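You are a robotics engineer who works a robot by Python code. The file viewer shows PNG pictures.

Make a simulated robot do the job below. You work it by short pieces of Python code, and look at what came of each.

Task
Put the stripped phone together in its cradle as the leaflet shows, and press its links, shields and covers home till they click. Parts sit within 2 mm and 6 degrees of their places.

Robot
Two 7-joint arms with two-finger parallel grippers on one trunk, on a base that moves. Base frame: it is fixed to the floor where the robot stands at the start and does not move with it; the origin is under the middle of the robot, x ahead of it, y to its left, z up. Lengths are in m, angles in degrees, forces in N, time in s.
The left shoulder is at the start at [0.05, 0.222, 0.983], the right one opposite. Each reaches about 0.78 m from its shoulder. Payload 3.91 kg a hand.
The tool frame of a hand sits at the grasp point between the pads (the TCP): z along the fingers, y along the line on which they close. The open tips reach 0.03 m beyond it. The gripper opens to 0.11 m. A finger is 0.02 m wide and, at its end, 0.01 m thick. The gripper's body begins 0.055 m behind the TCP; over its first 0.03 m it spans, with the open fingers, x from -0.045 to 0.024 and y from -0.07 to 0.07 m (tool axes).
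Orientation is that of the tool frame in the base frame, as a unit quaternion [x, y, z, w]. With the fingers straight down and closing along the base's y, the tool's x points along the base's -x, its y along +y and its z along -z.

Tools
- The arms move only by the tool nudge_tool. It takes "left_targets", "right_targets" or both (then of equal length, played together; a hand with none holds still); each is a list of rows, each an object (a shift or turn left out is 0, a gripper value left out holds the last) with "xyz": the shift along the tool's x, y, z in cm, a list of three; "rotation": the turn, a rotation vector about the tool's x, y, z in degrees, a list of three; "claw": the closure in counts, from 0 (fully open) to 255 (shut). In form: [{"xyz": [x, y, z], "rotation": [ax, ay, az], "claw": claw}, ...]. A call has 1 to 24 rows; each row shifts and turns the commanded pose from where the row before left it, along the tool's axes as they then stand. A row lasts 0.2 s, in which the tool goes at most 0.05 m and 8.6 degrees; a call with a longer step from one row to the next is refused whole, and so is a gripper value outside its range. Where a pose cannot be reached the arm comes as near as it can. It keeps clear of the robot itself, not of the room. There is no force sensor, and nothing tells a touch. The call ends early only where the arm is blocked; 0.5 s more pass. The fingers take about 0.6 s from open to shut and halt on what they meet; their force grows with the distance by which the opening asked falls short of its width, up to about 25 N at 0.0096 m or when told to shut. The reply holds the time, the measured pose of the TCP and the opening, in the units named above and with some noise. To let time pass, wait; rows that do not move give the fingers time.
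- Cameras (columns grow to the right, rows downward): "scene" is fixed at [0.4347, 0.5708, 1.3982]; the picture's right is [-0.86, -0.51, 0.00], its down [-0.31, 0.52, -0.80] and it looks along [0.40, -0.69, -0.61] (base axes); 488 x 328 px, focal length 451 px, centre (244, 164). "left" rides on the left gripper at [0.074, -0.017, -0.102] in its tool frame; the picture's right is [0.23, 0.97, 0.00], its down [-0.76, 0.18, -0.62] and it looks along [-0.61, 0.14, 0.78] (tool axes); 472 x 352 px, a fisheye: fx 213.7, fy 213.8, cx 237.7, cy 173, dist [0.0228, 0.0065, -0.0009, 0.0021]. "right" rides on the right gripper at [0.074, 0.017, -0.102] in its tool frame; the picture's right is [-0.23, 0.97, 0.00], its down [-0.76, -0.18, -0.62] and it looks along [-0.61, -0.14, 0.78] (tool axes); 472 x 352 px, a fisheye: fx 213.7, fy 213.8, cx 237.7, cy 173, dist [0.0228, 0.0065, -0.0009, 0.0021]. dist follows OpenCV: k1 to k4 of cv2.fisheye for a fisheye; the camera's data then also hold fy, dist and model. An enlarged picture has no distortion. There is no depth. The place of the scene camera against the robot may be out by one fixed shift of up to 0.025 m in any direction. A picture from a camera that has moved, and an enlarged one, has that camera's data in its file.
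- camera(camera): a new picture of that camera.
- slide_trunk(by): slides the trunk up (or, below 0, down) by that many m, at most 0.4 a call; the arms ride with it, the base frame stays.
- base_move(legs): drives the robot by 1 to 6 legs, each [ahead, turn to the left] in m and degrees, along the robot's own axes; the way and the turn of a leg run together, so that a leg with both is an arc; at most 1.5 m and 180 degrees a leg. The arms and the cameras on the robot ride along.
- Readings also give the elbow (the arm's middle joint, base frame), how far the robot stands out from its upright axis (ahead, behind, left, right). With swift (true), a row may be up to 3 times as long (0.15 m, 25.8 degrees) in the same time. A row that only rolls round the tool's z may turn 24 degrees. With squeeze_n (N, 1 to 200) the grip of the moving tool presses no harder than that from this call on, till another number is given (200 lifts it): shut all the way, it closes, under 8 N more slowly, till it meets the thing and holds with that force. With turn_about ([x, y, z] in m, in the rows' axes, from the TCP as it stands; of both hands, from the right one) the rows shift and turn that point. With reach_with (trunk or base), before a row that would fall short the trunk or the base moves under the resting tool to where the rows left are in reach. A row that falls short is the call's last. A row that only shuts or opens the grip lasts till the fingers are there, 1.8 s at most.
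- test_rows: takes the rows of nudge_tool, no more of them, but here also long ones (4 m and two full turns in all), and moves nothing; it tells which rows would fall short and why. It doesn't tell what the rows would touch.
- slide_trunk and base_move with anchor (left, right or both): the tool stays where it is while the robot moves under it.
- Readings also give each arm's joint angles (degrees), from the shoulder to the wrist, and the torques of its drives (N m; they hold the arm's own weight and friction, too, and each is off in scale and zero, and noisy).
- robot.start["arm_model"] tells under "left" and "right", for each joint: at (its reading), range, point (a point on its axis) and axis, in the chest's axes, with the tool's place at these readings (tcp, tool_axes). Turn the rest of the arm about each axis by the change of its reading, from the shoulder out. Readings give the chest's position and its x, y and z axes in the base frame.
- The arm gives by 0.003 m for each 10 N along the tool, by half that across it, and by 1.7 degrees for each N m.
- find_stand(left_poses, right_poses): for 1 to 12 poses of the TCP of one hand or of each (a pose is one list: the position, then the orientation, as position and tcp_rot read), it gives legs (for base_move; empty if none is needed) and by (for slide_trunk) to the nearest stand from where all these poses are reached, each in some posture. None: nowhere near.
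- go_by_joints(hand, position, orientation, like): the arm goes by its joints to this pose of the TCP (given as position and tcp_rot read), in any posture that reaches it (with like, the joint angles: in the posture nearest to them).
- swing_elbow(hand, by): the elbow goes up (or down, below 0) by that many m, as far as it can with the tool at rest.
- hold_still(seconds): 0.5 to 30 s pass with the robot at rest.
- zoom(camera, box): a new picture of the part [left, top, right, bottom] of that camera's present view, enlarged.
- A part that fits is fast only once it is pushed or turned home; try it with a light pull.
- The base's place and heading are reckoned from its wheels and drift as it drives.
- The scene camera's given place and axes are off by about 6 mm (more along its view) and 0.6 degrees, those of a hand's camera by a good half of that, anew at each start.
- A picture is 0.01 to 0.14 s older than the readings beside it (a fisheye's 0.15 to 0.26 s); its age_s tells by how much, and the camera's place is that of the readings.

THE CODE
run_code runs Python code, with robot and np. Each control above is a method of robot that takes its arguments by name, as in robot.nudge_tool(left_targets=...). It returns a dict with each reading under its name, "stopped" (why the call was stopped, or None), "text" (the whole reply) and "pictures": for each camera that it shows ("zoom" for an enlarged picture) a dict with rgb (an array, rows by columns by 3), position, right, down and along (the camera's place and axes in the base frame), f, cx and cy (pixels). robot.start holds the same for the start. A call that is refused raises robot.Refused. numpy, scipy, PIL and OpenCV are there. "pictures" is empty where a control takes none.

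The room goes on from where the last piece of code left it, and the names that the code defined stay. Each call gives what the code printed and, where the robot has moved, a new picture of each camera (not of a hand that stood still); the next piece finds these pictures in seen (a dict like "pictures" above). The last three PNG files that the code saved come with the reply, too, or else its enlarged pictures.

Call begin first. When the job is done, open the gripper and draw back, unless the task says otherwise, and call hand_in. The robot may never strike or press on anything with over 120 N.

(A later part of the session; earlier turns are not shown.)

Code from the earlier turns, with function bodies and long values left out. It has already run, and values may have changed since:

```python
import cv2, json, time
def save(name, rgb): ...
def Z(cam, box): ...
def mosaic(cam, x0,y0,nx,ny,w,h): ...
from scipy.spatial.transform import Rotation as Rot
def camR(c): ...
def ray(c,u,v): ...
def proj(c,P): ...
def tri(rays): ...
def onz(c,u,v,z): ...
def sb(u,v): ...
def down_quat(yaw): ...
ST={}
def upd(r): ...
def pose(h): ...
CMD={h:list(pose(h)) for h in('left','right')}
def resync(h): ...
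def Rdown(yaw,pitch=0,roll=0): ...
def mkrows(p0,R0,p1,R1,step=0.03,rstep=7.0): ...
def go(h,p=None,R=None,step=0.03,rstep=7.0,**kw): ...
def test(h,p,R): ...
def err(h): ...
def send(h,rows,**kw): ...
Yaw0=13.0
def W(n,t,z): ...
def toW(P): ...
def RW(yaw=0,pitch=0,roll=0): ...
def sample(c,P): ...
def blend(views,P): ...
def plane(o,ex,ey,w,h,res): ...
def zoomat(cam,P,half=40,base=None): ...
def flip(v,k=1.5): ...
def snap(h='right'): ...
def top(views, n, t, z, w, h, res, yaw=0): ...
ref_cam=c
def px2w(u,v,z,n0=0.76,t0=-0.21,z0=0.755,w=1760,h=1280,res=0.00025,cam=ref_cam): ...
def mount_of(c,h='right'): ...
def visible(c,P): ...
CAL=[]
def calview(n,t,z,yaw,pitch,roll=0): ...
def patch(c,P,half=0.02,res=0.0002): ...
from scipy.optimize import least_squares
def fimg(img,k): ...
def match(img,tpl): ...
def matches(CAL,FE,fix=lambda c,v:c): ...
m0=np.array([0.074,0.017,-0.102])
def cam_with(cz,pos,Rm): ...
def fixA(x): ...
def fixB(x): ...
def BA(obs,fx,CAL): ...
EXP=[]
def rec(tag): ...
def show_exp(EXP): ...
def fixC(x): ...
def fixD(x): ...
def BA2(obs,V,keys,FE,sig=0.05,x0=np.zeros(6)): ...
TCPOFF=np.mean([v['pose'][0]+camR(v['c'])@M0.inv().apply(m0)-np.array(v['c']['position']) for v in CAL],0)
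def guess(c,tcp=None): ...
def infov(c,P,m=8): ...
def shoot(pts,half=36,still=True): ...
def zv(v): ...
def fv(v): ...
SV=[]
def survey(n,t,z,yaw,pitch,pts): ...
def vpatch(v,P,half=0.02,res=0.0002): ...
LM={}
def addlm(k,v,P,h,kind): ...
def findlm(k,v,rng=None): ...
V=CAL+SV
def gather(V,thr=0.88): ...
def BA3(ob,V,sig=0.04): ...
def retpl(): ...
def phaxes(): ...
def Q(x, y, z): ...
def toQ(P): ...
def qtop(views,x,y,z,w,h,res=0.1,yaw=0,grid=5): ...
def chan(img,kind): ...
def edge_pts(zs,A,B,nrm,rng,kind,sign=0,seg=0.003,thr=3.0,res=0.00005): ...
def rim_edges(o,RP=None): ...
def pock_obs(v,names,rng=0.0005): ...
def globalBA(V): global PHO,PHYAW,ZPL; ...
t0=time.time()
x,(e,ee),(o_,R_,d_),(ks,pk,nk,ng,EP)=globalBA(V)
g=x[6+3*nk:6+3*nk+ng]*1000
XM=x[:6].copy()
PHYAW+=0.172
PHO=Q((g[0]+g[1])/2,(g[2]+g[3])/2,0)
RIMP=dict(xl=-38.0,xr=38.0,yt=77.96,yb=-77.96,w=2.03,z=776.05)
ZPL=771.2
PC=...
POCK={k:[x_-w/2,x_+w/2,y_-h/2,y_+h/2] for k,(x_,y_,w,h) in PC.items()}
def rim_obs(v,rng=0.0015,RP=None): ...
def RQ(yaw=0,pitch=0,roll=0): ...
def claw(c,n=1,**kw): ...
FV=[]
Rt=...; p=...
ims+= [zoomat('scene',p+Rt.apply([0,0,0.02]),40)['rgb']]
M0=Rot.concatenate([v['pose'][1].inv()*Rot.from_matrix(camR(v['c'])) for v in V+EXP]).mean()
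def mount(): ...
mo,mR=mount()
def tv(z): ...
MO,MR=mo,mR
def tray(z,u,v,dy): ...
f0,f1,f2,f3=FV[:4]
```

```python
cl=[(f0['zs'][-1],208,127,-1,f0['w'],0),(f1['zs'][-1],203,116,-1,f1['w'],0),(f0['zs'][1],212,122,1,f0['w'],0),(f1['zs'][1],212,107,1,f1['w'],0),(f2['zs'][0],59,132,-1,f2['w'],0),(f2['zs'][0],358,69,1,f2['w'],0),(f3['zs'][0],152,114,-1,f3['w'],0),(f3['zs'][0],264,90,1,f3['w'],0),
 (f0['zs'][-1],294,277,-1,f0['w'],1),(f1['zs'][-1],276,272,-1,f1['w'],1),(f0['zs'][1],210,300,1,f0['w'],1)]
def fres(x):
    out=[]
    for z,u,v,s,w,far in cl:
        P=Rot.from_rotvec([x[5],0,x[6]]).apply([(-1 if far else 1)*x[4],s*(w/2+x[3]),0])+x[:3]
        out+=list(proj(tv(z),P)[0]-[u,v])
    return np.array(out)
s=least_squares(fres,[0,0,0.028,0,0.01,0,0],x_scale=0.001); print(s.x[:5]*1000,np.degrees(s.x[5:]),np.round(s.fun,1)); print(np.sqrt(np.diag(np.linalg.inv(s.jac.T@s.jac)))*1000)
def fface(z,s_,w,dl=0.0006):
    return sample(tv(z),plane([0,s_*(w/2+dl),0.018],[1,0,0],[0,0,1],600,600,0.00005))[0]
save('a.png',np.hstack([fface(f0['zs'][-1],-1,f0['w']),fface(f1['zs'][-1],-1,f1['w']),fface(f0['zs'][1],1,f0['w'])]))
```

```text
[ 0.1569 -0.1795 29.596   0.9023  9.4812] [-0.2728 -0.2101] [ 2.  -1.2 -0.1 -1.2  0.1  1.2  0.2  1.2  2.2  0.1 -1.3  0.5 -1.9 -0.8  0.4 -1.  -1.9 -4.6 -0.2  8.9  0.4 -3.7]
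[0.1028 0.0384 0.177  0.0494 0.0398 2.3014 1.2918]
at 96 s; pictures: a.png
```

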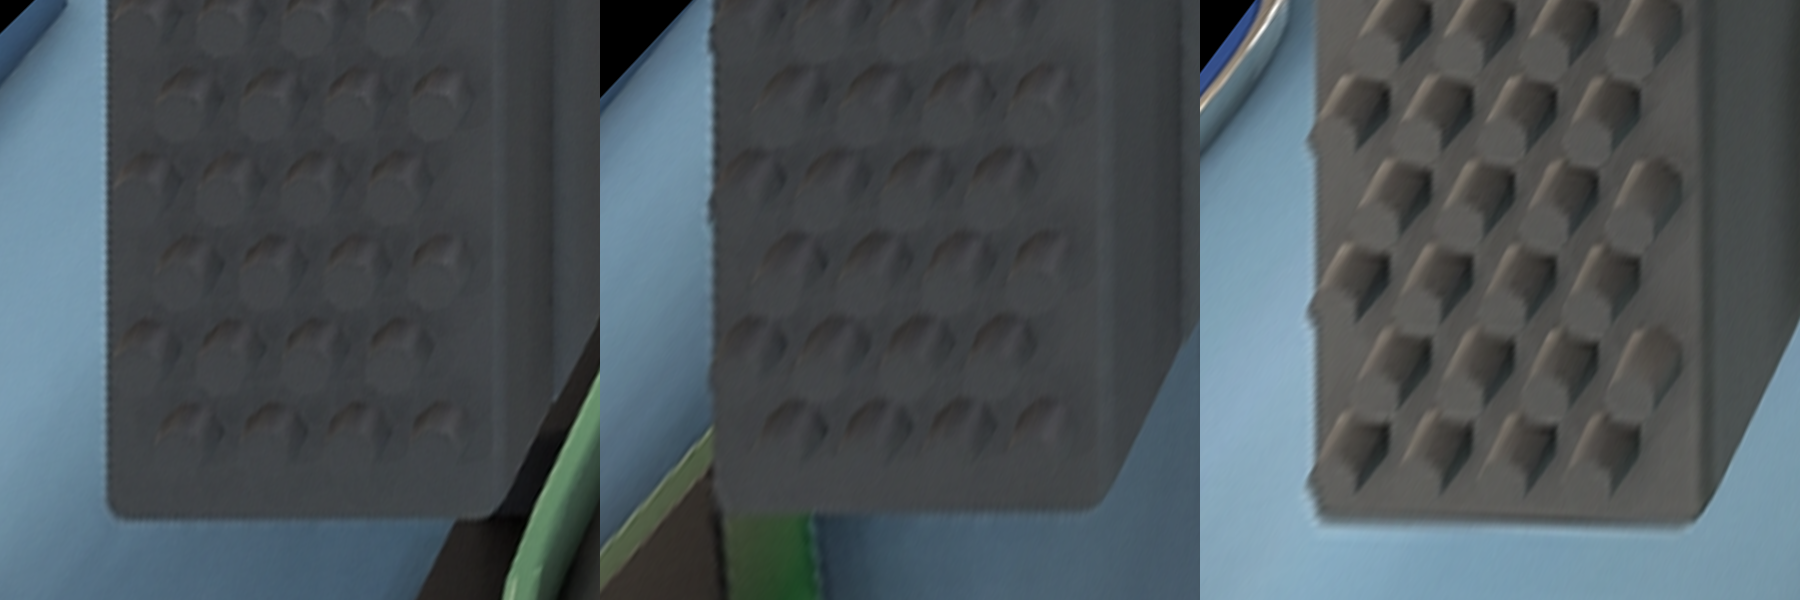

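```python
claw(0)
rc=cam_with(ref_cam,CAL[0]['o'],CAL[0]['R'])
def px2q(u,v,z):
    P=W(0.76-(v-640)*0.00025,-0.21-(u-880)*0.00025,0.755); d=camR(ref_cam).T@(P-np.array(ref_cam['position'])); d=CAL[0]['R']@d; o=CAL[0]['o']
    return toQ(o+d*(z/1000-o[2])/d[2])
PP={k:px2q(*a) for k,a in dict(cam1=(1222,453,760),cam2=(1460,195,760),blue=(76,195,759),red=(856,95,759),ear=(953,92,759),main=(600,390,757),sh1=(1572,113,757),sh2=(500,608,757),spk=(1280,172,759),sub=(618,712,757),bat=(1275,1008,766),link=(1083,172,762),flex=(1602,400,762),coil=(1622,1057,762),cov1=(1300,682,762),cov2=(285,395,756),back=(240,860,762),ring1=(535,946,758)).items()}
vv=CAL[7]; PP['ring2']=toQ(onz(fv(vv),48,29,0.758)); PP['cov2']=toQ(onz(fv(vv),98,67,0.756))
for k,p in PP.items(): print(k,np.round(p,1))
def qview(x,y,z,yaw,pitch,names,extra={},half=36):
    tx=test('right',Q(x,y,z),RQ(yaw,pitch))
    if 'every row' not in tx: print('skip',x,y,z,yaw,pitch,tx[:200]); return
    go('right',Q(x,y,z),RQ(yaw,pitch))
    d={k:Q(*PP[k]) for k in names}; d.update({k:Q(*p) for k,p in extra.items()})
    v=shoot(d,half); print((x,y,z,yaw,pitch),list(v['zs'])); return v
PV=[]
RT={'rtl':(-25,68,776),'rtr':(25,68,776)}
PV.append(qview(30,170,840,0,15,['red','ear','link','spk','cam1','main'],RT))
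PV.append(qview(140,170,840,0,15,['link','spk','cam1','cam2','sh1','flex','cov1'],dict(RT,f1=(168,170,762),f2=(168,80,762))))
PV.append(qview(-150,160,840,0,15,['blue','ring2','cov2','main','sh2','sub'],dict(RT,bk=(-165,55,762))))
```

```text
cam1 [ 79.2  96.3 760. ]
cam2 [135.8 158.2 760. ]
blue [-196.   157.4  759. ]
red [ -8.6 182.2 759. ]
ear [ 14.7 183.  759. ]
main [-70.1 111.7 757. ]
sh1 [164.4 179.7 757. ]
sh2 [-94.   58.8 757. ]
spk [ 93.2 164.1 759. ]
sub [-65.3  33.8 757. ]
bat [ 90.  -34.9 766. ]
link [ 45.2 162.3 762. ]
flex [168.5 108.8 762. ]
coil [173.8 -46.9 762. ]
cov1 [ 97.2  41.6 762. ]
cov2 [-141.3  111.5  756. ]
back [-154.1   -2.   762. ]
ring1 [-84.8 -22.7 758. ]
ring2 [-185.5  181.5  758. ]
(30, 170, 840, 0, 15) ['red', 'ear', 'link', 'spk', 'cam1', 'main', 'rtl', 'rtr']
skip 140 170 840 0 15 right hand would fall short: row 1 (row 1: joint 7 at its end (1 is at the shoulder); short by 0.007 m and 0.0 degrees; another posture of the arm reaches the last pose; with reach_with the robot look
(-150, 160, 840, 0, 15) ['blue', 'ring2', 'cov2', 'main', 'sh2', 'sub', 'rtl', 'rtr', 'bk']
at 101 s; pictures: scene, right, 441_zoom.png, 442_zoom.png, 443_zoom.png
```

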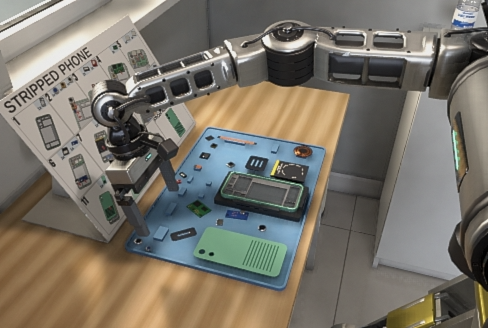

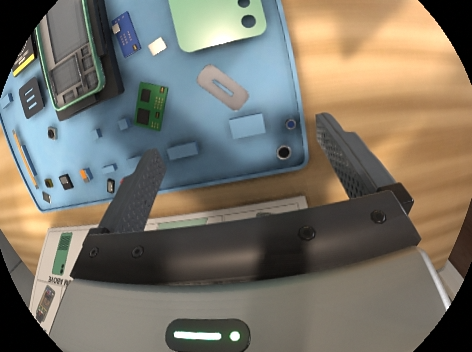

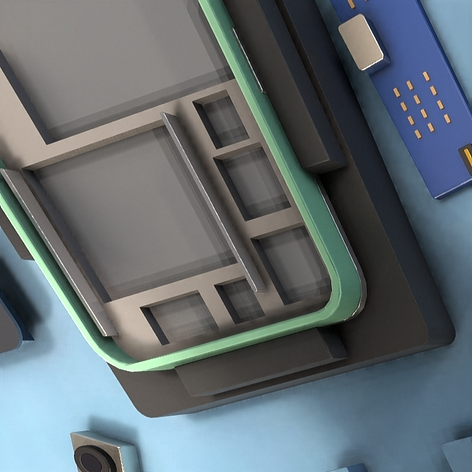

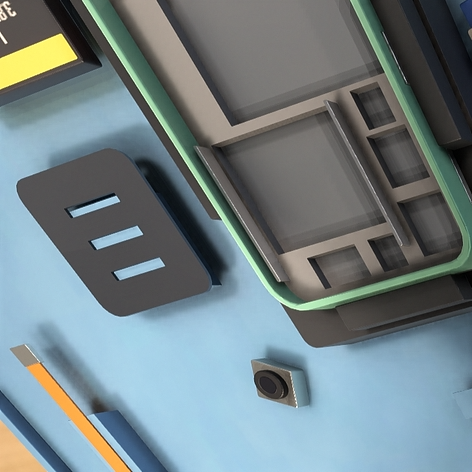

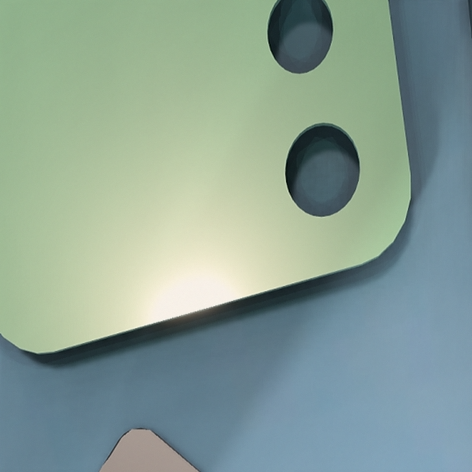

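```python
PV=[v for v in PV if v]
def addv(*a,**k):
    v=qview(*a,**k)
    if v: PV.append(v)
addv(-120,120,830,-90,0,['blue','ring2','cov2','main','sh2','sub','red'],dict(RT,bk=(-165,55,762)))
addv(-110,50,840,0,10,['cov2','main','sh2','sub','ring1','blue'],dict(RT,bk=(-175,55,762),bk2=(-130,55,762),bk3=(-130,0,762),bk4=(-180,0,762)))
addv(-130,-30,850,0,20,['ring1','sub'],dict(bk=(-175,55,762),bk2=(-130,55,762),bk3=(-130,0,762),bk4=(-180,0,762),bk5=(-130,-60,762),bk6=(-180,-60,762),rbl=(-38,-60,776)))
addv(30,150,830,-90,0,['red','ear','link','spk','cam1','cam2','sh1'],RT)
addv(150,160,840,-60,15,['link','spk','cam1','cam2','sh1','flex','cov1'],dict(RT,f1=(168,150,762),f2=(168,70,762)))
addv(130,90,840,-15,0,['link','spk','cam1','cam2','sh1','flex','cov1'],dict(RT,f1=(168,150,762),f2=(168,70,762)))
addv(130,0,850,0,20,['coil','cov1'],dict(b1=(72,-5,766),b2=(108,-5,766),b3=(72,-60,766),b4=(108,-60,766),f2=(168,70,762),rr=(38,0,776),rbr=(30,-70,776)))
save('a.png',np.hstack([qtop(zv(PV[0]),*PP[k],30,30,0.1) for k in ['red','ear','link','spk','cam1']]))
```

```text
(-120, 120, 830, -90, 0) ['blue', 'ring2', 'cov2', 'main', 'sh2', 'sub', 'red', 'bk']
(-110, 50, 840, 0, 10) ['cov2', 'main', 'sh2', 'sub', 'ring1', 'blue', 'rtl', 'rtr', 'bk', 'bk2', 'bk3', 'bk4']
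(-130, -30, 850, 0, 20) ['ring1', 'sub', 'bk', 'bk3', 'bk4', 'bk5', 'bk6', 'rbl']
(30, 150, 830, -90, 0) ['red', 'ear', 'link', 'spk', 'cam1', 'cam2', 'sh1', 'rtl', 'rtr']
(150, 160, 840, -60, 15) ['link', 'spk', 'cam1', 'cam2', 'sh1', 'flex', 'cov1', 'f1', 'f2']
(130, 90, 840, -15, 0) ['link', 'spk', 'cam1', 'cam2', 'sh1', 'flex', 'cov1', 'rtl', 'rtr', 'f1', 'f2']
(130, 0, 850, 0, 20) ['coil', 'cov1', 'b1', 'b2', 'b3', 'b4', 'f2', 'rr', 'rbr']
at 120 s; pictures: scene, right, a.png
```

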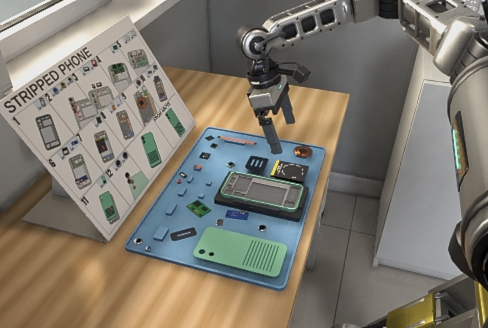

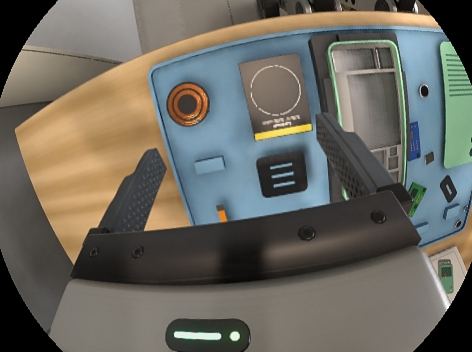

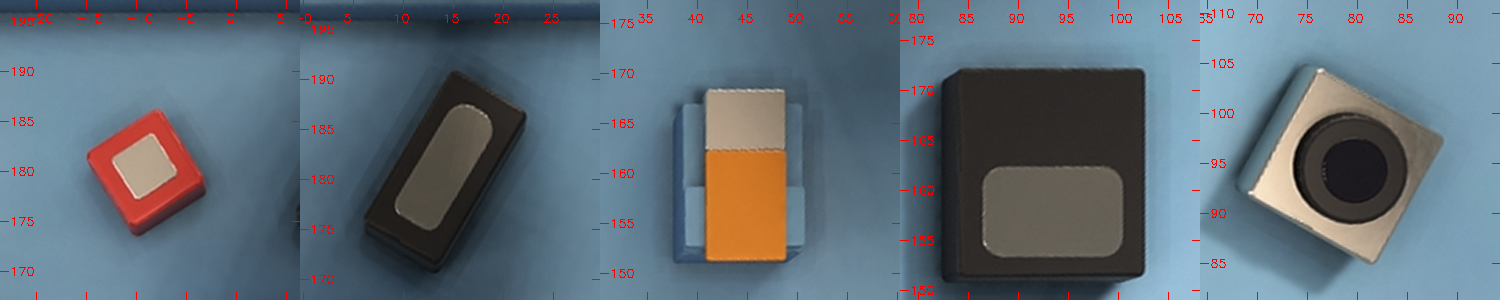

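```python
def localize(v,pocks=(),lms=None,rim=True,verbose=False,first=0.002):
    og,Rg=guess(v['c'],v['pose'][0]); rt,up=phaxes(); AX=np.array([rt,up])
    for it,rng in enumerate((first,0.0007,0.0004)):
        L=[];Pn=[]
        if rim:
            for o in rim_obs(v,rng): L.append((o[2],o[8],RIMP['z'],o[4],o[0]))
        if it>0:
            for nm,j,ax,sg,d,s,g in pock_obs(v,pocks,min(rng,0.0005)): L.append((ax,POCK[nm][j],ZPL,d,nm+str(j)))
        for k in (LM if lms is None else lms):
            r=findlm(k,v,20 if it==0 else 8)
            if r and r[1]>0.88: Pn.append((LM[k]['P'],r[0],k))
        if L:
            A=np.array([l[0] for l in L]);Vv=np.array([l[1] for l in L]);Zz=np.array([l[2] for l in L])/1000;D=np.array([l[3] for l in L])
            nms=[l[4] for l in L]; wt=np.array([min(1,np.sqrt(4/nms.count(n))) for n in nms])
        def res(x,full=True):
            o=og+x[:3]; R=Rot.from_rotvec(x[3:]).as_matrix()@Rg; ee=np.zeros(0); e=np.zeros(0)
            if L:
                dd=D@R.T; X=o+dd*((Zz-o[2])/dd[:,2])[:,None]; ee=np.einsum('ij,ij->i',X-PHO,AX[A])*1000-Vv
            if Pn: e=np.concatenate([np.cross(P-o,R@d)*1000 for P,d,_ in Pn])
            if not full: return ee,e
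            r=np.r_[ee/0.1,e/0.05]; r=np.sign(r)*np.sqrt(np.log1p(r**2))*np.r_[wt if L else [],np.ones(len(e))] if it>0 else np.sign(r)*np.sqrt(2*(np.sqrt(1+r**2)-1))*np.r_[wt if L else [],np.ones(len(e))]
            return np.r_[r,x[:3]/0.0006,np.degrees(x[3:])/[0.04,0.04,0.07]]
        x0=np.r_[v['o']-og,Rot.from_matrix(v['R']@Rg.T).as_rotvec()]
        s=least_squares(res,x0,x_scale=0.001)
        v['o']=og+s.x[:3]; v['R']=Rot.from_rotvec(s.x[3:]).as_matrix()@Rg
    ee,e=res(s.x,False); cov=np.linalg.inv(s.jac.T@s.jac); v['sd']=np.sqrt(np.diag(cov))[:3]*1000
    v['info']='shift %s sd %s edges %s lm %s'%(np.round(s.x[:3]*1000,2),np.round(v['sd'],2),{n:(nms.count(n),round(float(np.median(ee[np.array(nms)==n])),2)) for n in sorted(set(nms))} if L else {},{k:round(float(np.linalg.norm(e[3*i:3*i+3])),2) for i,(_,_,k) in enumerate(Pn)})
    if verbose: print(v['info'])
    return v
for v in PV: localize(v,pocks=list(POCK),verbose=True)
def covers(v,P,mg=60):
    return any((P-z['position'])@z['along']>0.02 and np.all(np.abs(proj(z,P)[0]-236)<236-mg) for z in zv(v))
def gallery(names,size=24,res=0.1,VS=None,maxn=6):
    rows=[]
    for k in names:
        ims=[]
        for i,v in enumerate(VS or PV):
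            if covers(v,Q(*PP[k])) and len(ims)<maxn:
                im=qtop(zv(v),*PP[k],size,size,res); d=(toQ(v['o'])-PP[k]); cv2.putText(im,'%d: %.2f %.2f'%(i,d[0]/d[2],d[1]/d[2]),(30,im.shape[0]-12),0,0.45,(255,255,0),1); ims.append(im)
        ims+=[np.zeros_like(ims[0])]*(maxn-len(ims)); rows.append(np.hstack(ims))
    return np.vstack(rows)
save('a.png',gallery(['cam1','cam2','blue','red','ear'],28))
save('b.png',gallery(['sh1','sh2','spk','link','ring2'],28))
```

```text
shift [ 0. -0. -0.] sd [0.22 0.16 0.38] edges {'cam10': (3, 0.06), 'cam11': (4, -0.27), 'l': (1, -0.34), 'r': (7, -0.29), 'red1': (2, -0.23), 't': (9, -0.36)} lm {'gb': 0.5, 'link': 0.41}
shift [ 0. -0.  0.] sd [0.23 0.28 0.33] edges {'bat3': (2, 0.09), 'blue0': (2, -0.21), 'blue1': (2, -0.29), 'blue2': (2, -0.04), 'cam10': (4, -0.16), 'cam11': (4, -0.29), 'cam20': (3, -0.21), 'cam21': (3, -0.29), 'cam22': (3, -0.07), 'cam23': (1, -0.31), 'l': (20, -0.25), 'red0': (1, -0.35)} lm {'gb': 0.74, 'bb': 1.07}
shift [-0. -0.  0.] sd [0.28 0.4  0.37] edges {'blue0': (1, -0.11), 'blue3': (1, 0.37), 'cam12': (3, 0.34), 'cam20': (3, -0.26), 'cam22': (2, 0.36), 'cam23': (2, 0.34), 'l': (20, -0.22)} lm {'gb': 0.51, 'bb': 0.43}
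shift [ 0. -0.  0.] sd [0.18 0.18 0.33] edges {'bat3': (3, -0.1), 'blue1': (1, -0.35), 'blue3': (2, -0.2), 'cam22': (1, -0.22), 'ear2': (5, -0.18), 'l': (9, -0.33), 'main2': (13, -0.11), 'main3': (11, -0.22)} lm {'gb': 0.55, 'bb': 0.3, 'groove': 0.26}
shift [ 0. -0.  0.] sd [0.35 0.29 0.42] edges {'bat1': (4, -0.28), 'bat3': (1, -0.19), 'blue0': (2, -0.18), 'blue3': (1, -0.26), 'cam20': (2, -0.2), 'cam22': (1, -0.36), 'l': (16, -0.23)} lm {'bb': 0.93, 'groove': 0.96}
shift [0. 0. 0.] sd [0.16 0.56 0.24] edges {'ear3': (5, -0.05), 'red3': (2, -0.26)} lm {'link': 1.36}
shift [ 0.  0. -0.] sd [0.16 0.59 0.6 ] edges {} lm {'link': 1.56}
shift [ 0. -0. -0.] sd [0.19 0.24 0.36] edges {'blue0': (1, -0.32), 'cam10': (4, -0.27), 'cam11': (2, -0.3), 'cam12': (1, -0.37), 'cam20': (3, -0.31), 'ear0': (2, -0.31), 'ear1': (2, -0.25), 'l': (18, -0.28), 'main1': (1, -0.36), 'main2': (1, -0.03), 'r': (13, -0.23), 'red0': (2, -0.23), 'red1': (2, -0.27)} lm {'bb': 0.93}
shift [0. 0. 0.] sd [0.14 0.15 0.15] edges {'b': (14, -0.05), 'bat1': (8, 0.37), 'bat3': (4, -0.12), 'main2': (3, -0.11), 'spk2': (1, -0.06), 'spk3': (2, -0.07), 'sub1': (3, 0.05), 'sub2': (14, -0.06), 'sub3': (10, -0.06)} lm {'txt': 0.41, 'coil': 0.29}
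at 120 s; pictures: a.png, b.png
```

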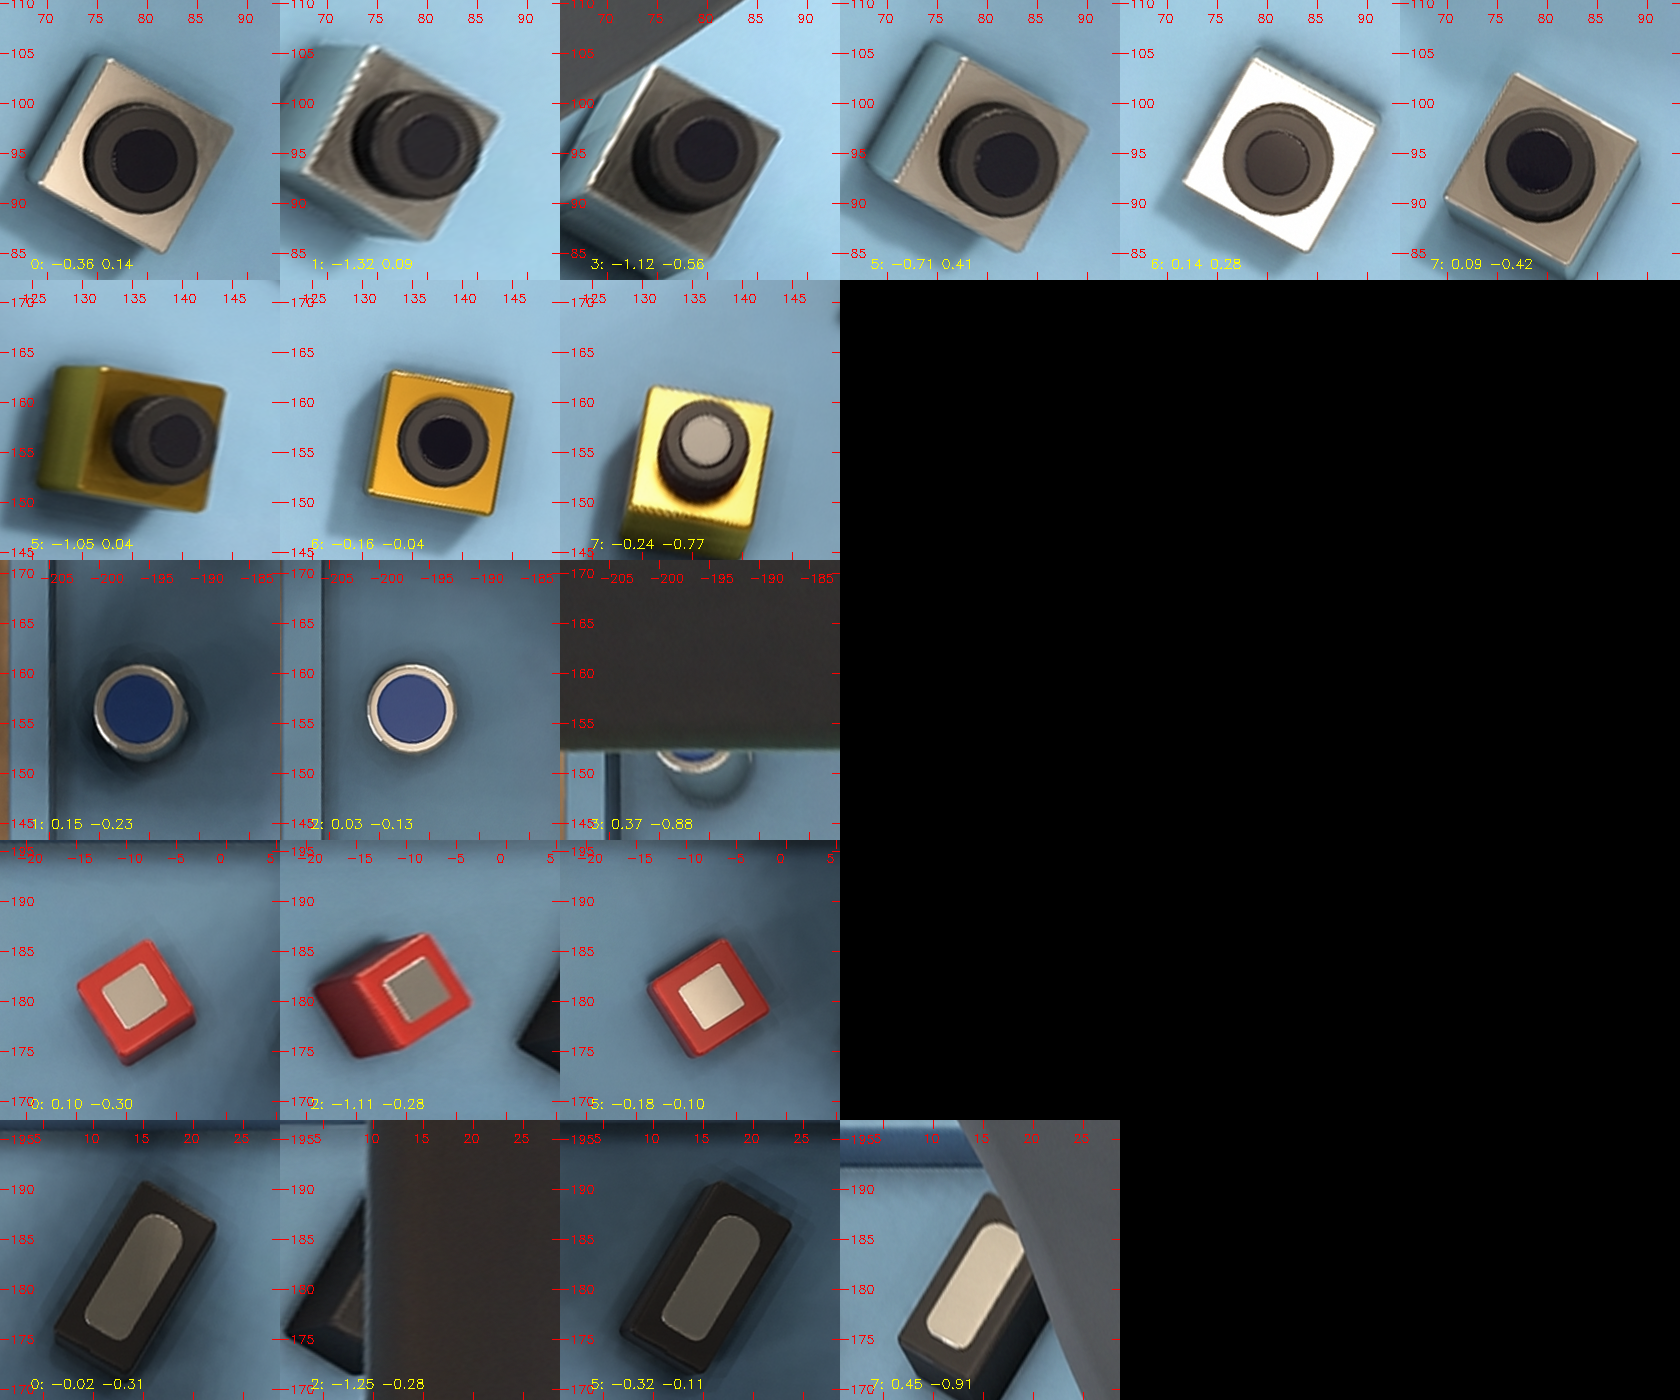

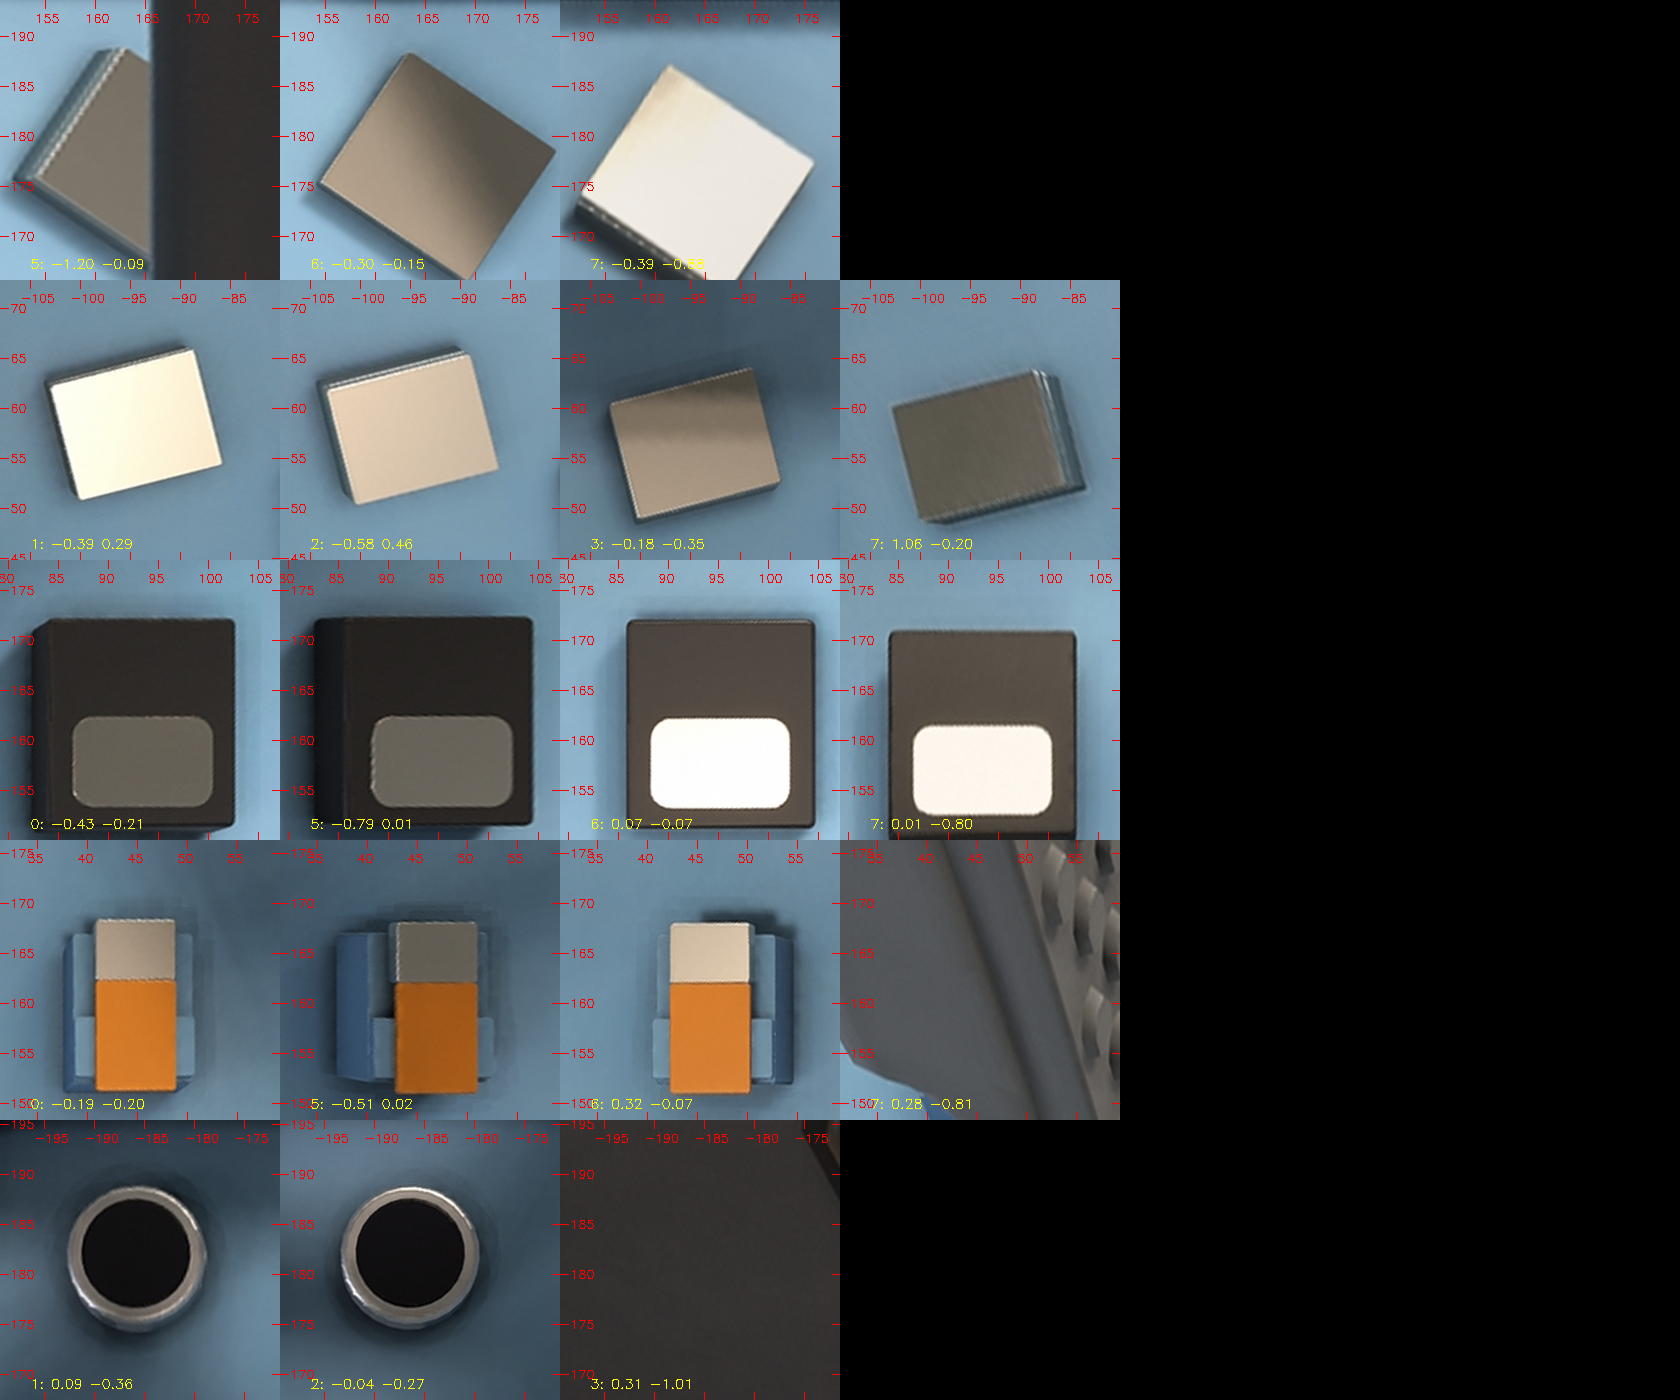

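```python
def irls(f,x0,sig,wt,nprior,iters=15,c0=6.0,h=1e-3):
    """f(x)-> residuals (data..., priors already normalised); robust (Cauchy) on data"""
    x=np.array(x0,float)
    for it in range(iters):
        r=f(x); J=np.array([(f(x+h*e)-r)/h for e in np.eye(len(x))]).T; nd=len(r)-nprior
        c=max(1.5,c0*0.7**it); w=np.ones(len(r)); w[:nd]=wt**2/sig**2/(1+(r[:nd]/sig/c)**2)
        H=J.T@(J*w[:,None]); x=x-np.linalg.solve(H+1e-9*np.eye(len(x)),J.T@(w*r))
    return x,np.linalg.inv(H+1e-9*np.eye(len(x)))
def localize(v,pocks=(),lms=None,rim=True,verbose=False,first=0.002,extra=None):
    og,Rg=guess(v['c'],v['pose'][0]); rt,up=phaxes(); AX=np.array([rt,up])
    for it,rng in enumerate((first,0.0007,0.0004)):
        L=[];Pn=[]
        if rim:
            for o in rim_obs(v,rng): L.append((o[2],o[8],RIMP['z'],o[4],o[0]))
        if extra: L+=extra(v,rng)
        if it>0:
            for nm,j,ax,sg,d,s,g in pock_obs(v,pocks,min(rng,0.0005)): L.append((ax,POCK[nm][j],ZPL,d,nm+str(j)))
        for k in (LM if lms is None else lms):
            r=findlm(k,v,20 if it==0 else 8)
            if r and r[1]>0.88: Pn.append((LM[k]['P'],r[0],k))
        nms=[l[4] for l in L]; wt=np.array([min(1,np.sqrt(4/nms.count(n))) for n in nms])
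        if L: A=np.array([l[0] for l in L]);Vv=np.array([l[1] for l in L]);Zz=np.array([l[2] for l in L])/1000;D=np.array([l[3] for l in L])
        def res(x,full=True):
            o=og+x[:3]/1000; R=Rot.from_rotvec(x[3:]/1000).as_matrix()@Rg; ee=np.zeros(0); e=np.zeros(0)
            if L:
                dd=D@R.T; X=o+dd*((Zz-o[2])/dd[:,2])[:,None]; ee=np.einsum('ij,ij->i',X-PHO,AX[A])*1000-Vv
            if Pn: e=np.concatenate([np.cross(P-o,R@d)*1000 for P,d,_ in Pn])
            if not full: return ee,e
            return np.r_[ee,e,x[:3]/0.6,np.degrees(x[3:]/1000)/[0.04,0.04,0.07]]
        x0=np.r_[v['o']-og,Rot.from_matrix(v['R']@Rg.T).as_rotvec()]*1000
        x,cov=irls(res,x0,np.r_[np.full(len(L),0.1),np.full(3*len(Pn),0.05)],np.r_[wt,np.ones(3*len(Pn))],6,c0=20 if it==0 else 4)
        v['o']=og+x[:3]/1000; v['R']=Rot.from_rotvec(x[3:]/1000).as_matrix()@Rg
    ee,e=res(x,False); v['sd']=np.sqrt(np.diag(cov))[:3]
    v['info']='shift %s sd %s edges %s lm %s'%(np.round(x[:3],2),np.round(v['sd'],2),' '.join('%s:%d/%.2f'%(n,nms.count(n),np.median(ee[np.array(nms)==n])) for n in sorted(set(nms))),{k:round(float(np.linalg.norm(e[3*i:3*i+3])),2) for i,(_,_,k) in enumerate(Pn)})
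    if verbose: print(v['info'])
    return v
for v in PV: localize(v,pocks=list(POCK),verbose=True)
save('a.png',gallery(['cam1','cam2','blue','red','ear'],28))
save('b.png',gallery(['sh1','sh2','spk','link','ring2'],28))
```

```text
shift [ 0.36 -0.17 -0.27] sd [0.13 0.12 0.08] edges cam11:4/0.07 cam13:4/0.01 ear2:5/-0.09 ear3:5/-0.00 l:1/0.03 main3:14/0.01 r:6/-0.03 red1:2/0.08 red2:2/-0.07 red3:2/0.02 t:17/0.03 lm {'gb': 0.06, 'link': 0.06}
shift [-0.75  0.35  0.83] sd [0.15 0.08 0.14] edges bat1:8/-0.04 bat3:18/0.02 blue0:2/0.04 blue1:2/0.01 blue2:2/0.01 blue3:2/0.05 cam10:2/-0.02 cam11:4/0.03 cam12:4/-0.05 cam13:2/-0.03 cam20:3/0.04 cam21:3/0.02 cam22:3/-0.04 cam23:3/-0.01 ear0:2/0.01 ear1:2/-0.11 ear2:5/-0.04 ear3:3/0.03 l:21/-0.01 main1:3/0.01 main2:14/-0.01 main3:14/-0.00 r:12/0.01 red0:2/0.01 red1:2/-0.03 red2:2/-0.04 red3:2/-0.00 t:17/0.09 lm {'gb': 0.01, 'bb': 0.05}
shift [-0.54 -0.31 -0.04] sd [0.16 0.13 0.18] edges blue0:1/0.10 blue2:1/0.03 blue3:2/0.02 cam12:3/-0.06 cam20:3/-0.06 cam22:3/-0.03 cam23:2/-0.05 l:21/-0.02 lm {'gb': 0.04, 'bb': 0.06}
shift [0.16 0.21 0.6 ] sd [0.12 0.1  0.1 ] edges bat3:3/-0.02 blue1:1/0.04 blue3:2/-0.01 cam21:2/0.05 cam22:1/-0.04 ear1:2/-0.04 ear2:5/0.04 l:11/0.03 main1:1/0.06 main2:13/-0.01 main3:10/-0.02 r:14/-0.05 lm {'gb': 0.01, 'bb': 0.05, 'groove': 0.04}
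shift [-0.69 -0.47 -0.17] sd [0.13 0.14 0.12] edges b:9/-0.02 bat1:4/-0.03 bat2:18/0.02 bat3:1/-0.04 blue0:2/0.05 blue3:1/0.00 cam20:2/0.02 cam22:1/-0.01 l:17/0.02 lm {'bb': 0.05, 'groove': 0.01}
shift [ 0.02  1.2  -0.47] sd [0.11 0.12 0.09] edges bat1:1/0.01 bat3:8/0.03 blue0:2/0.04 blue2:2/0.02 blue3:2/0.07 cam10:4/-0.01 cam12:4/-0.06 cam13:4/0.02 cam20:2/-0.01 cam22:3/-0.04 cam23:3/0.01 ear0:1/-0.03 ear1:2/0.00 ear2:5/-0.06 ear3:5/0.03 main1:9/0.02 main2:9/-0.02 main3:9/0.01 r:15/0.02 red0:2/-0.03 red1:1/0.03 red2:2/-0.06 red3:2/0.03 t:17/0.08 lm {'link': 0.03}
shift [0.1  1.36 0.43] sd [0.15 0.23 0.57] edges  lm {'link': 0.01}
shift [ 0.99 -0.03  0.03] sd [0.13 0.1  0.14] edges blue0:2/-0.00 blue1:2/-0.07 blue2:2/0.09 cam10:4/0.03 cam11:4/-0.03 cam12:4/0.05 cam13:4/-0.09 cam20:3/-0.00 cam21:3/-0.06 cam22:3/0.05 cam23:3/-0.08 ear0:2/-0.04 ear1:2/0.02 ear2:5/-0.04 ear3:5/-0.01 l:19/0.04 main2:10/0.02 main3:12/-0.02 r:13/0.06 red0:2/0.04 red1:2/0.01 red2:2/-0.01 red3:2/-0.02 t:16/0.05 lm {'bb': 0.05}
shift [0.04 0.36 0.12] sd [0.14 0.12 0.07] edges b:14/0.01 bat1:14/-0.02 bat3:4/-0.00 main2:3/0.01 r:21/0.01 spk2:1/-0.01 spk3:2/-0.01 sub1:2/-0.14 sub2:13/-0.00 sub3:10/0.01 lm {'txt': 0.04, 'coil': 0.01}
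at 120 s; pictures: a.png, b.png
```

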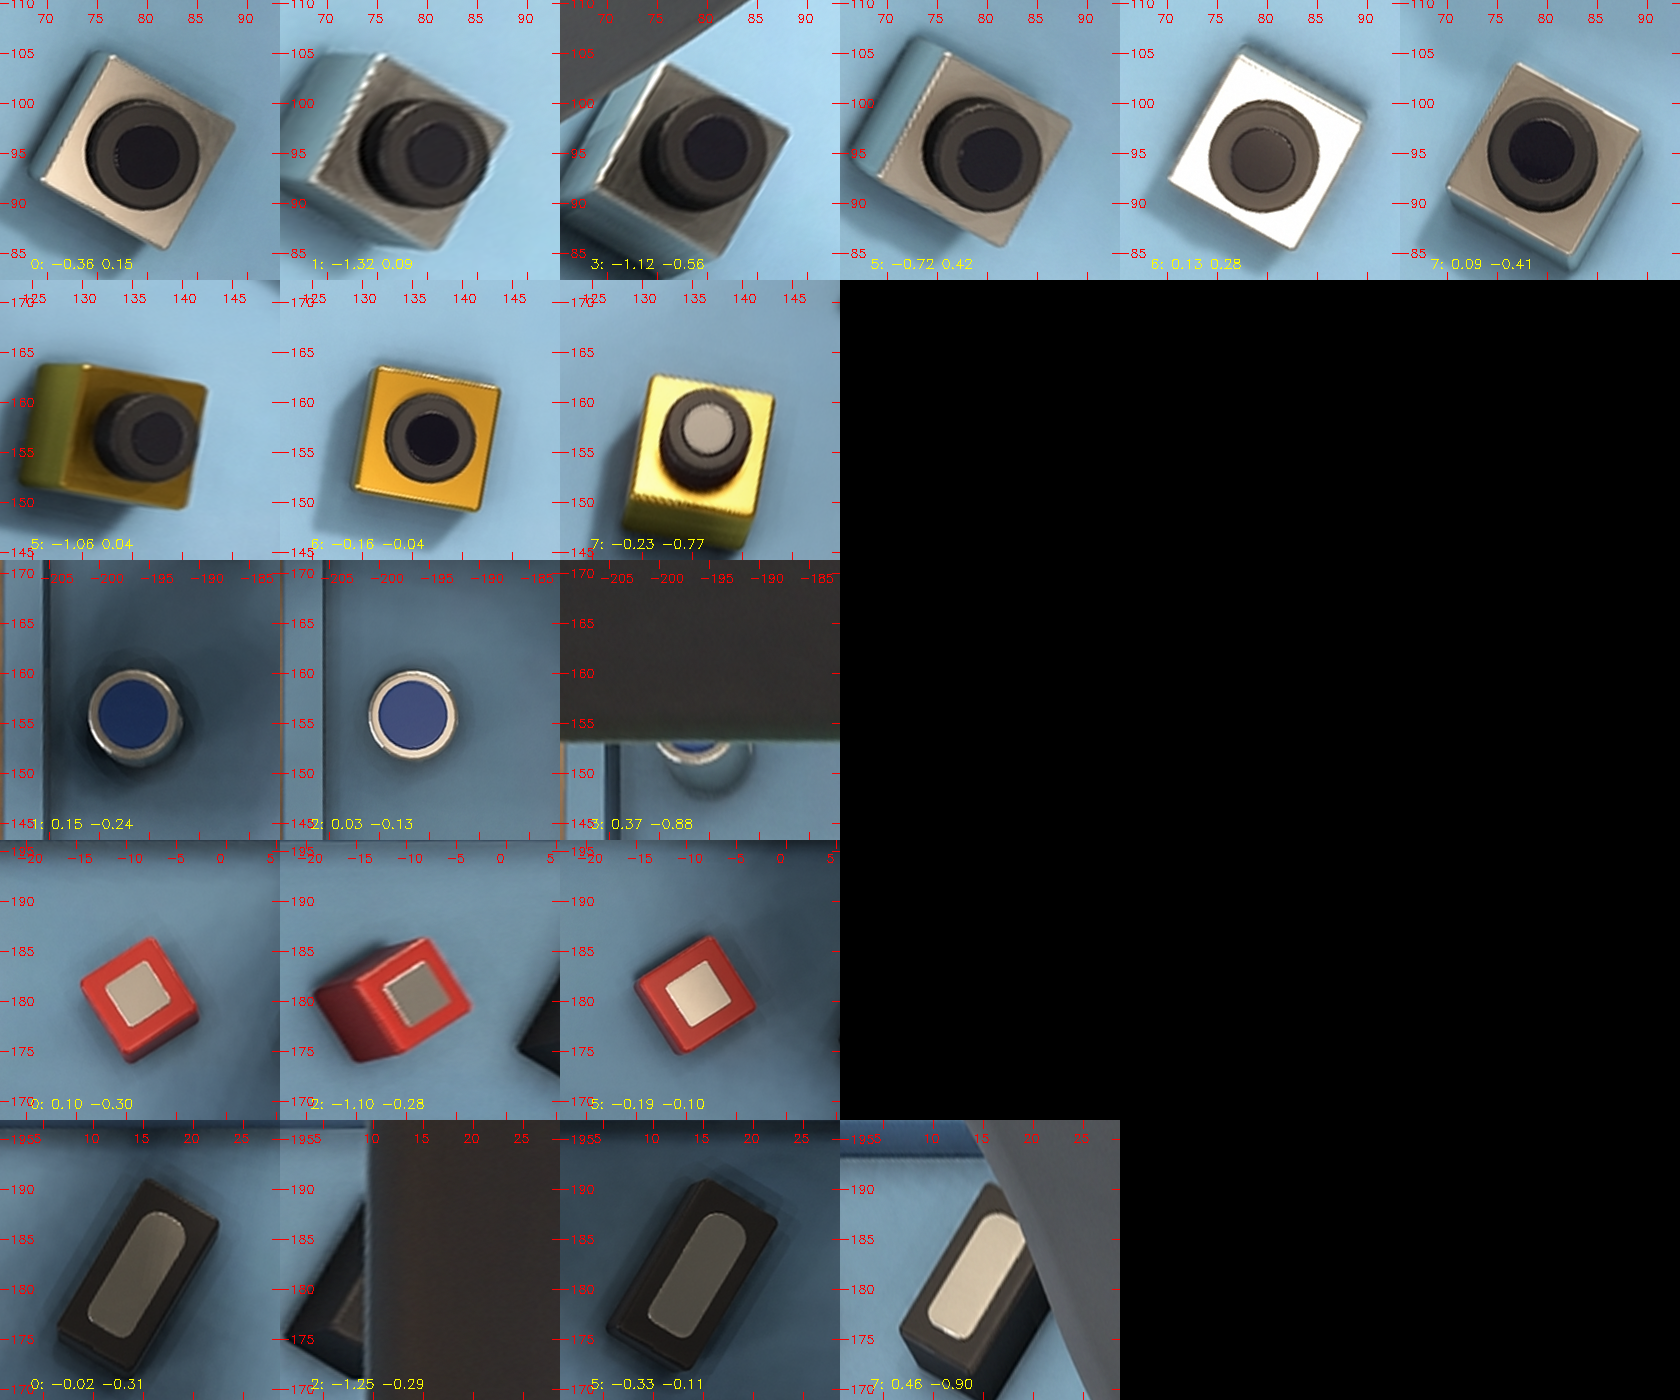

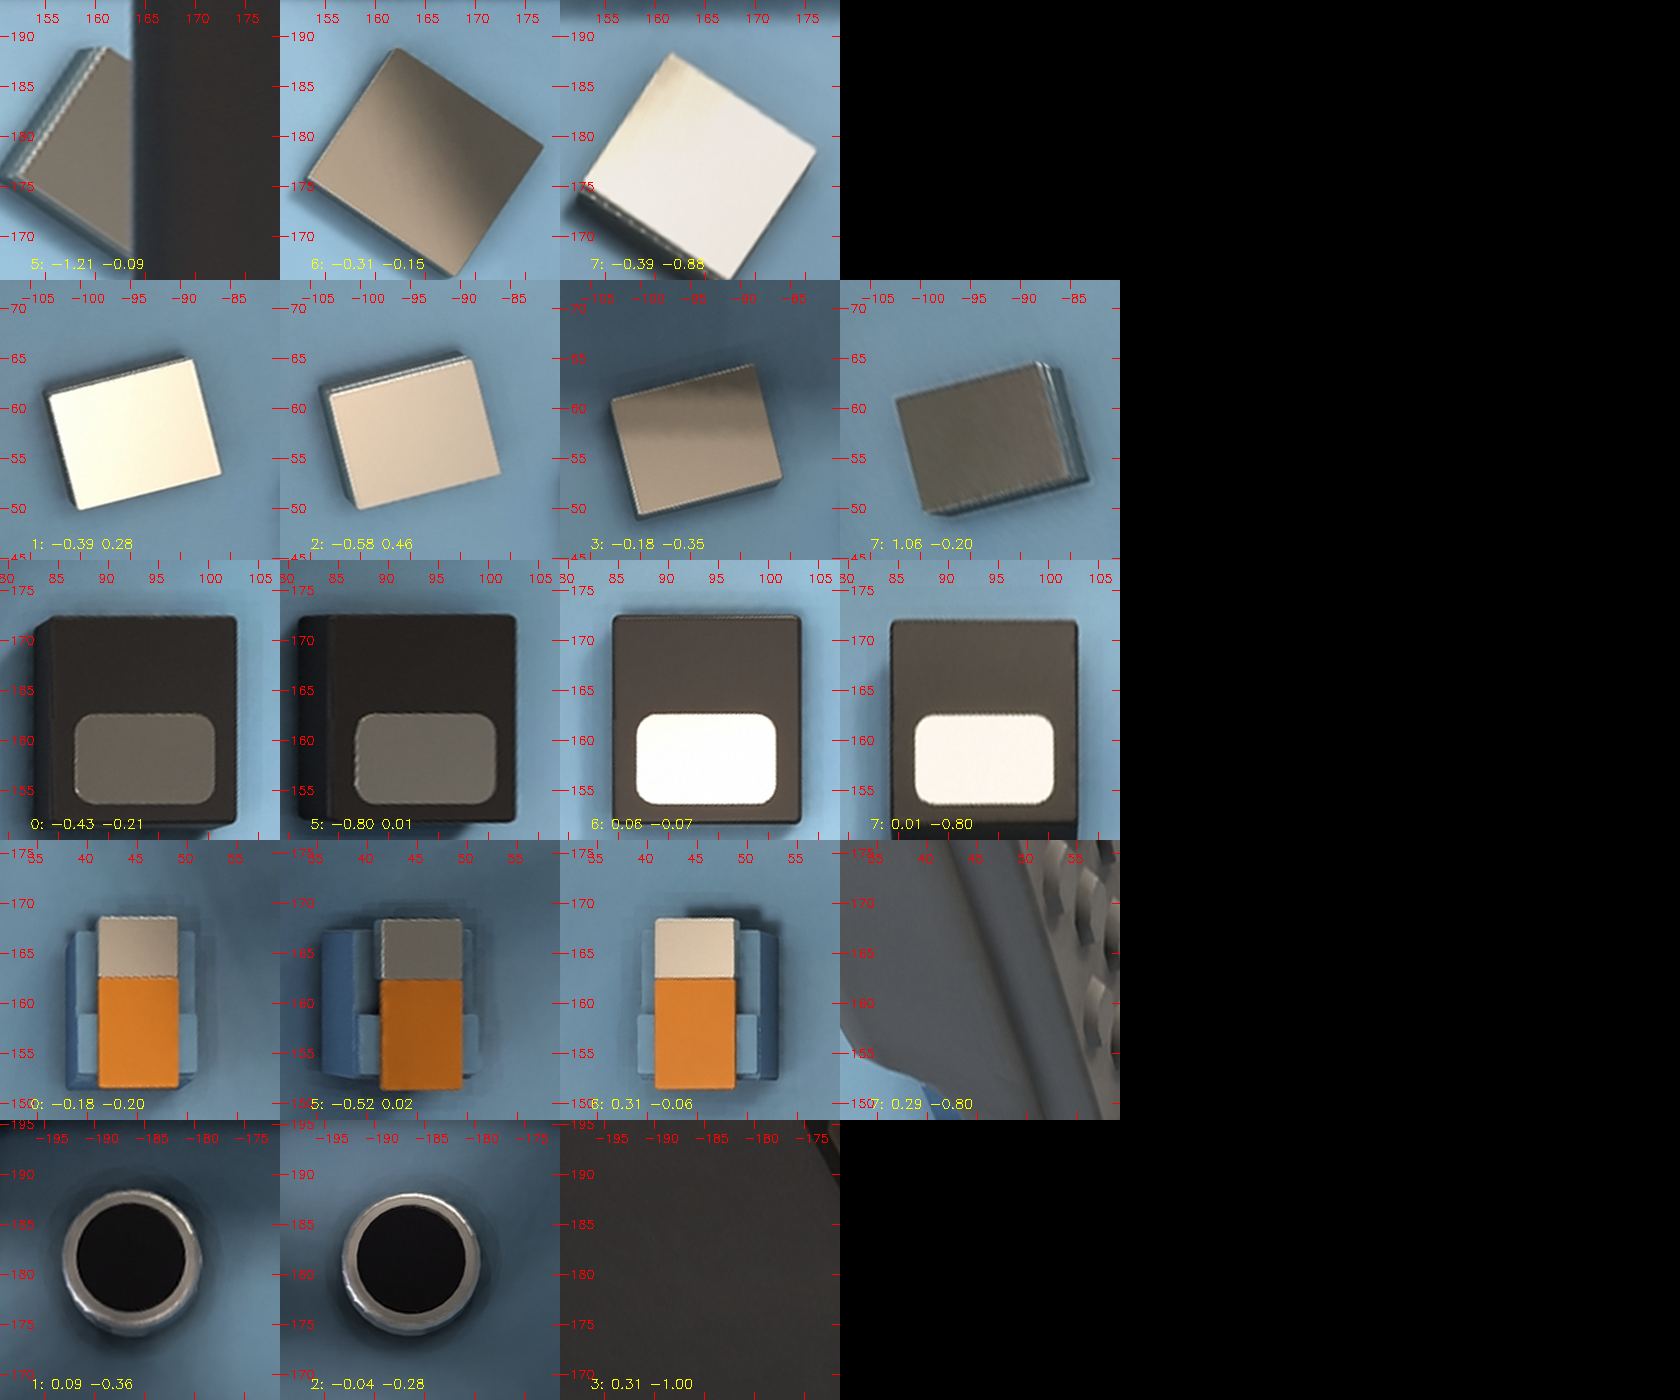

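```python
PP.update(main=np.array([-70,110,756.5]),sub=np.array([-65.5,32,756.5]),cov2=np.array([-142,110,756.]))
save('a.png',gallery(['main','sub','cov2'],60,0.125,maxn=4))
PP['ring1'][2]=758.
save('b.png',gallery(['ring1','coil','cov1'],56,0.125,VS=PV[4:]+PV[:4]+SV,maxn=4))
```

```text
at 120 s; pictures: a.png, b.png
```

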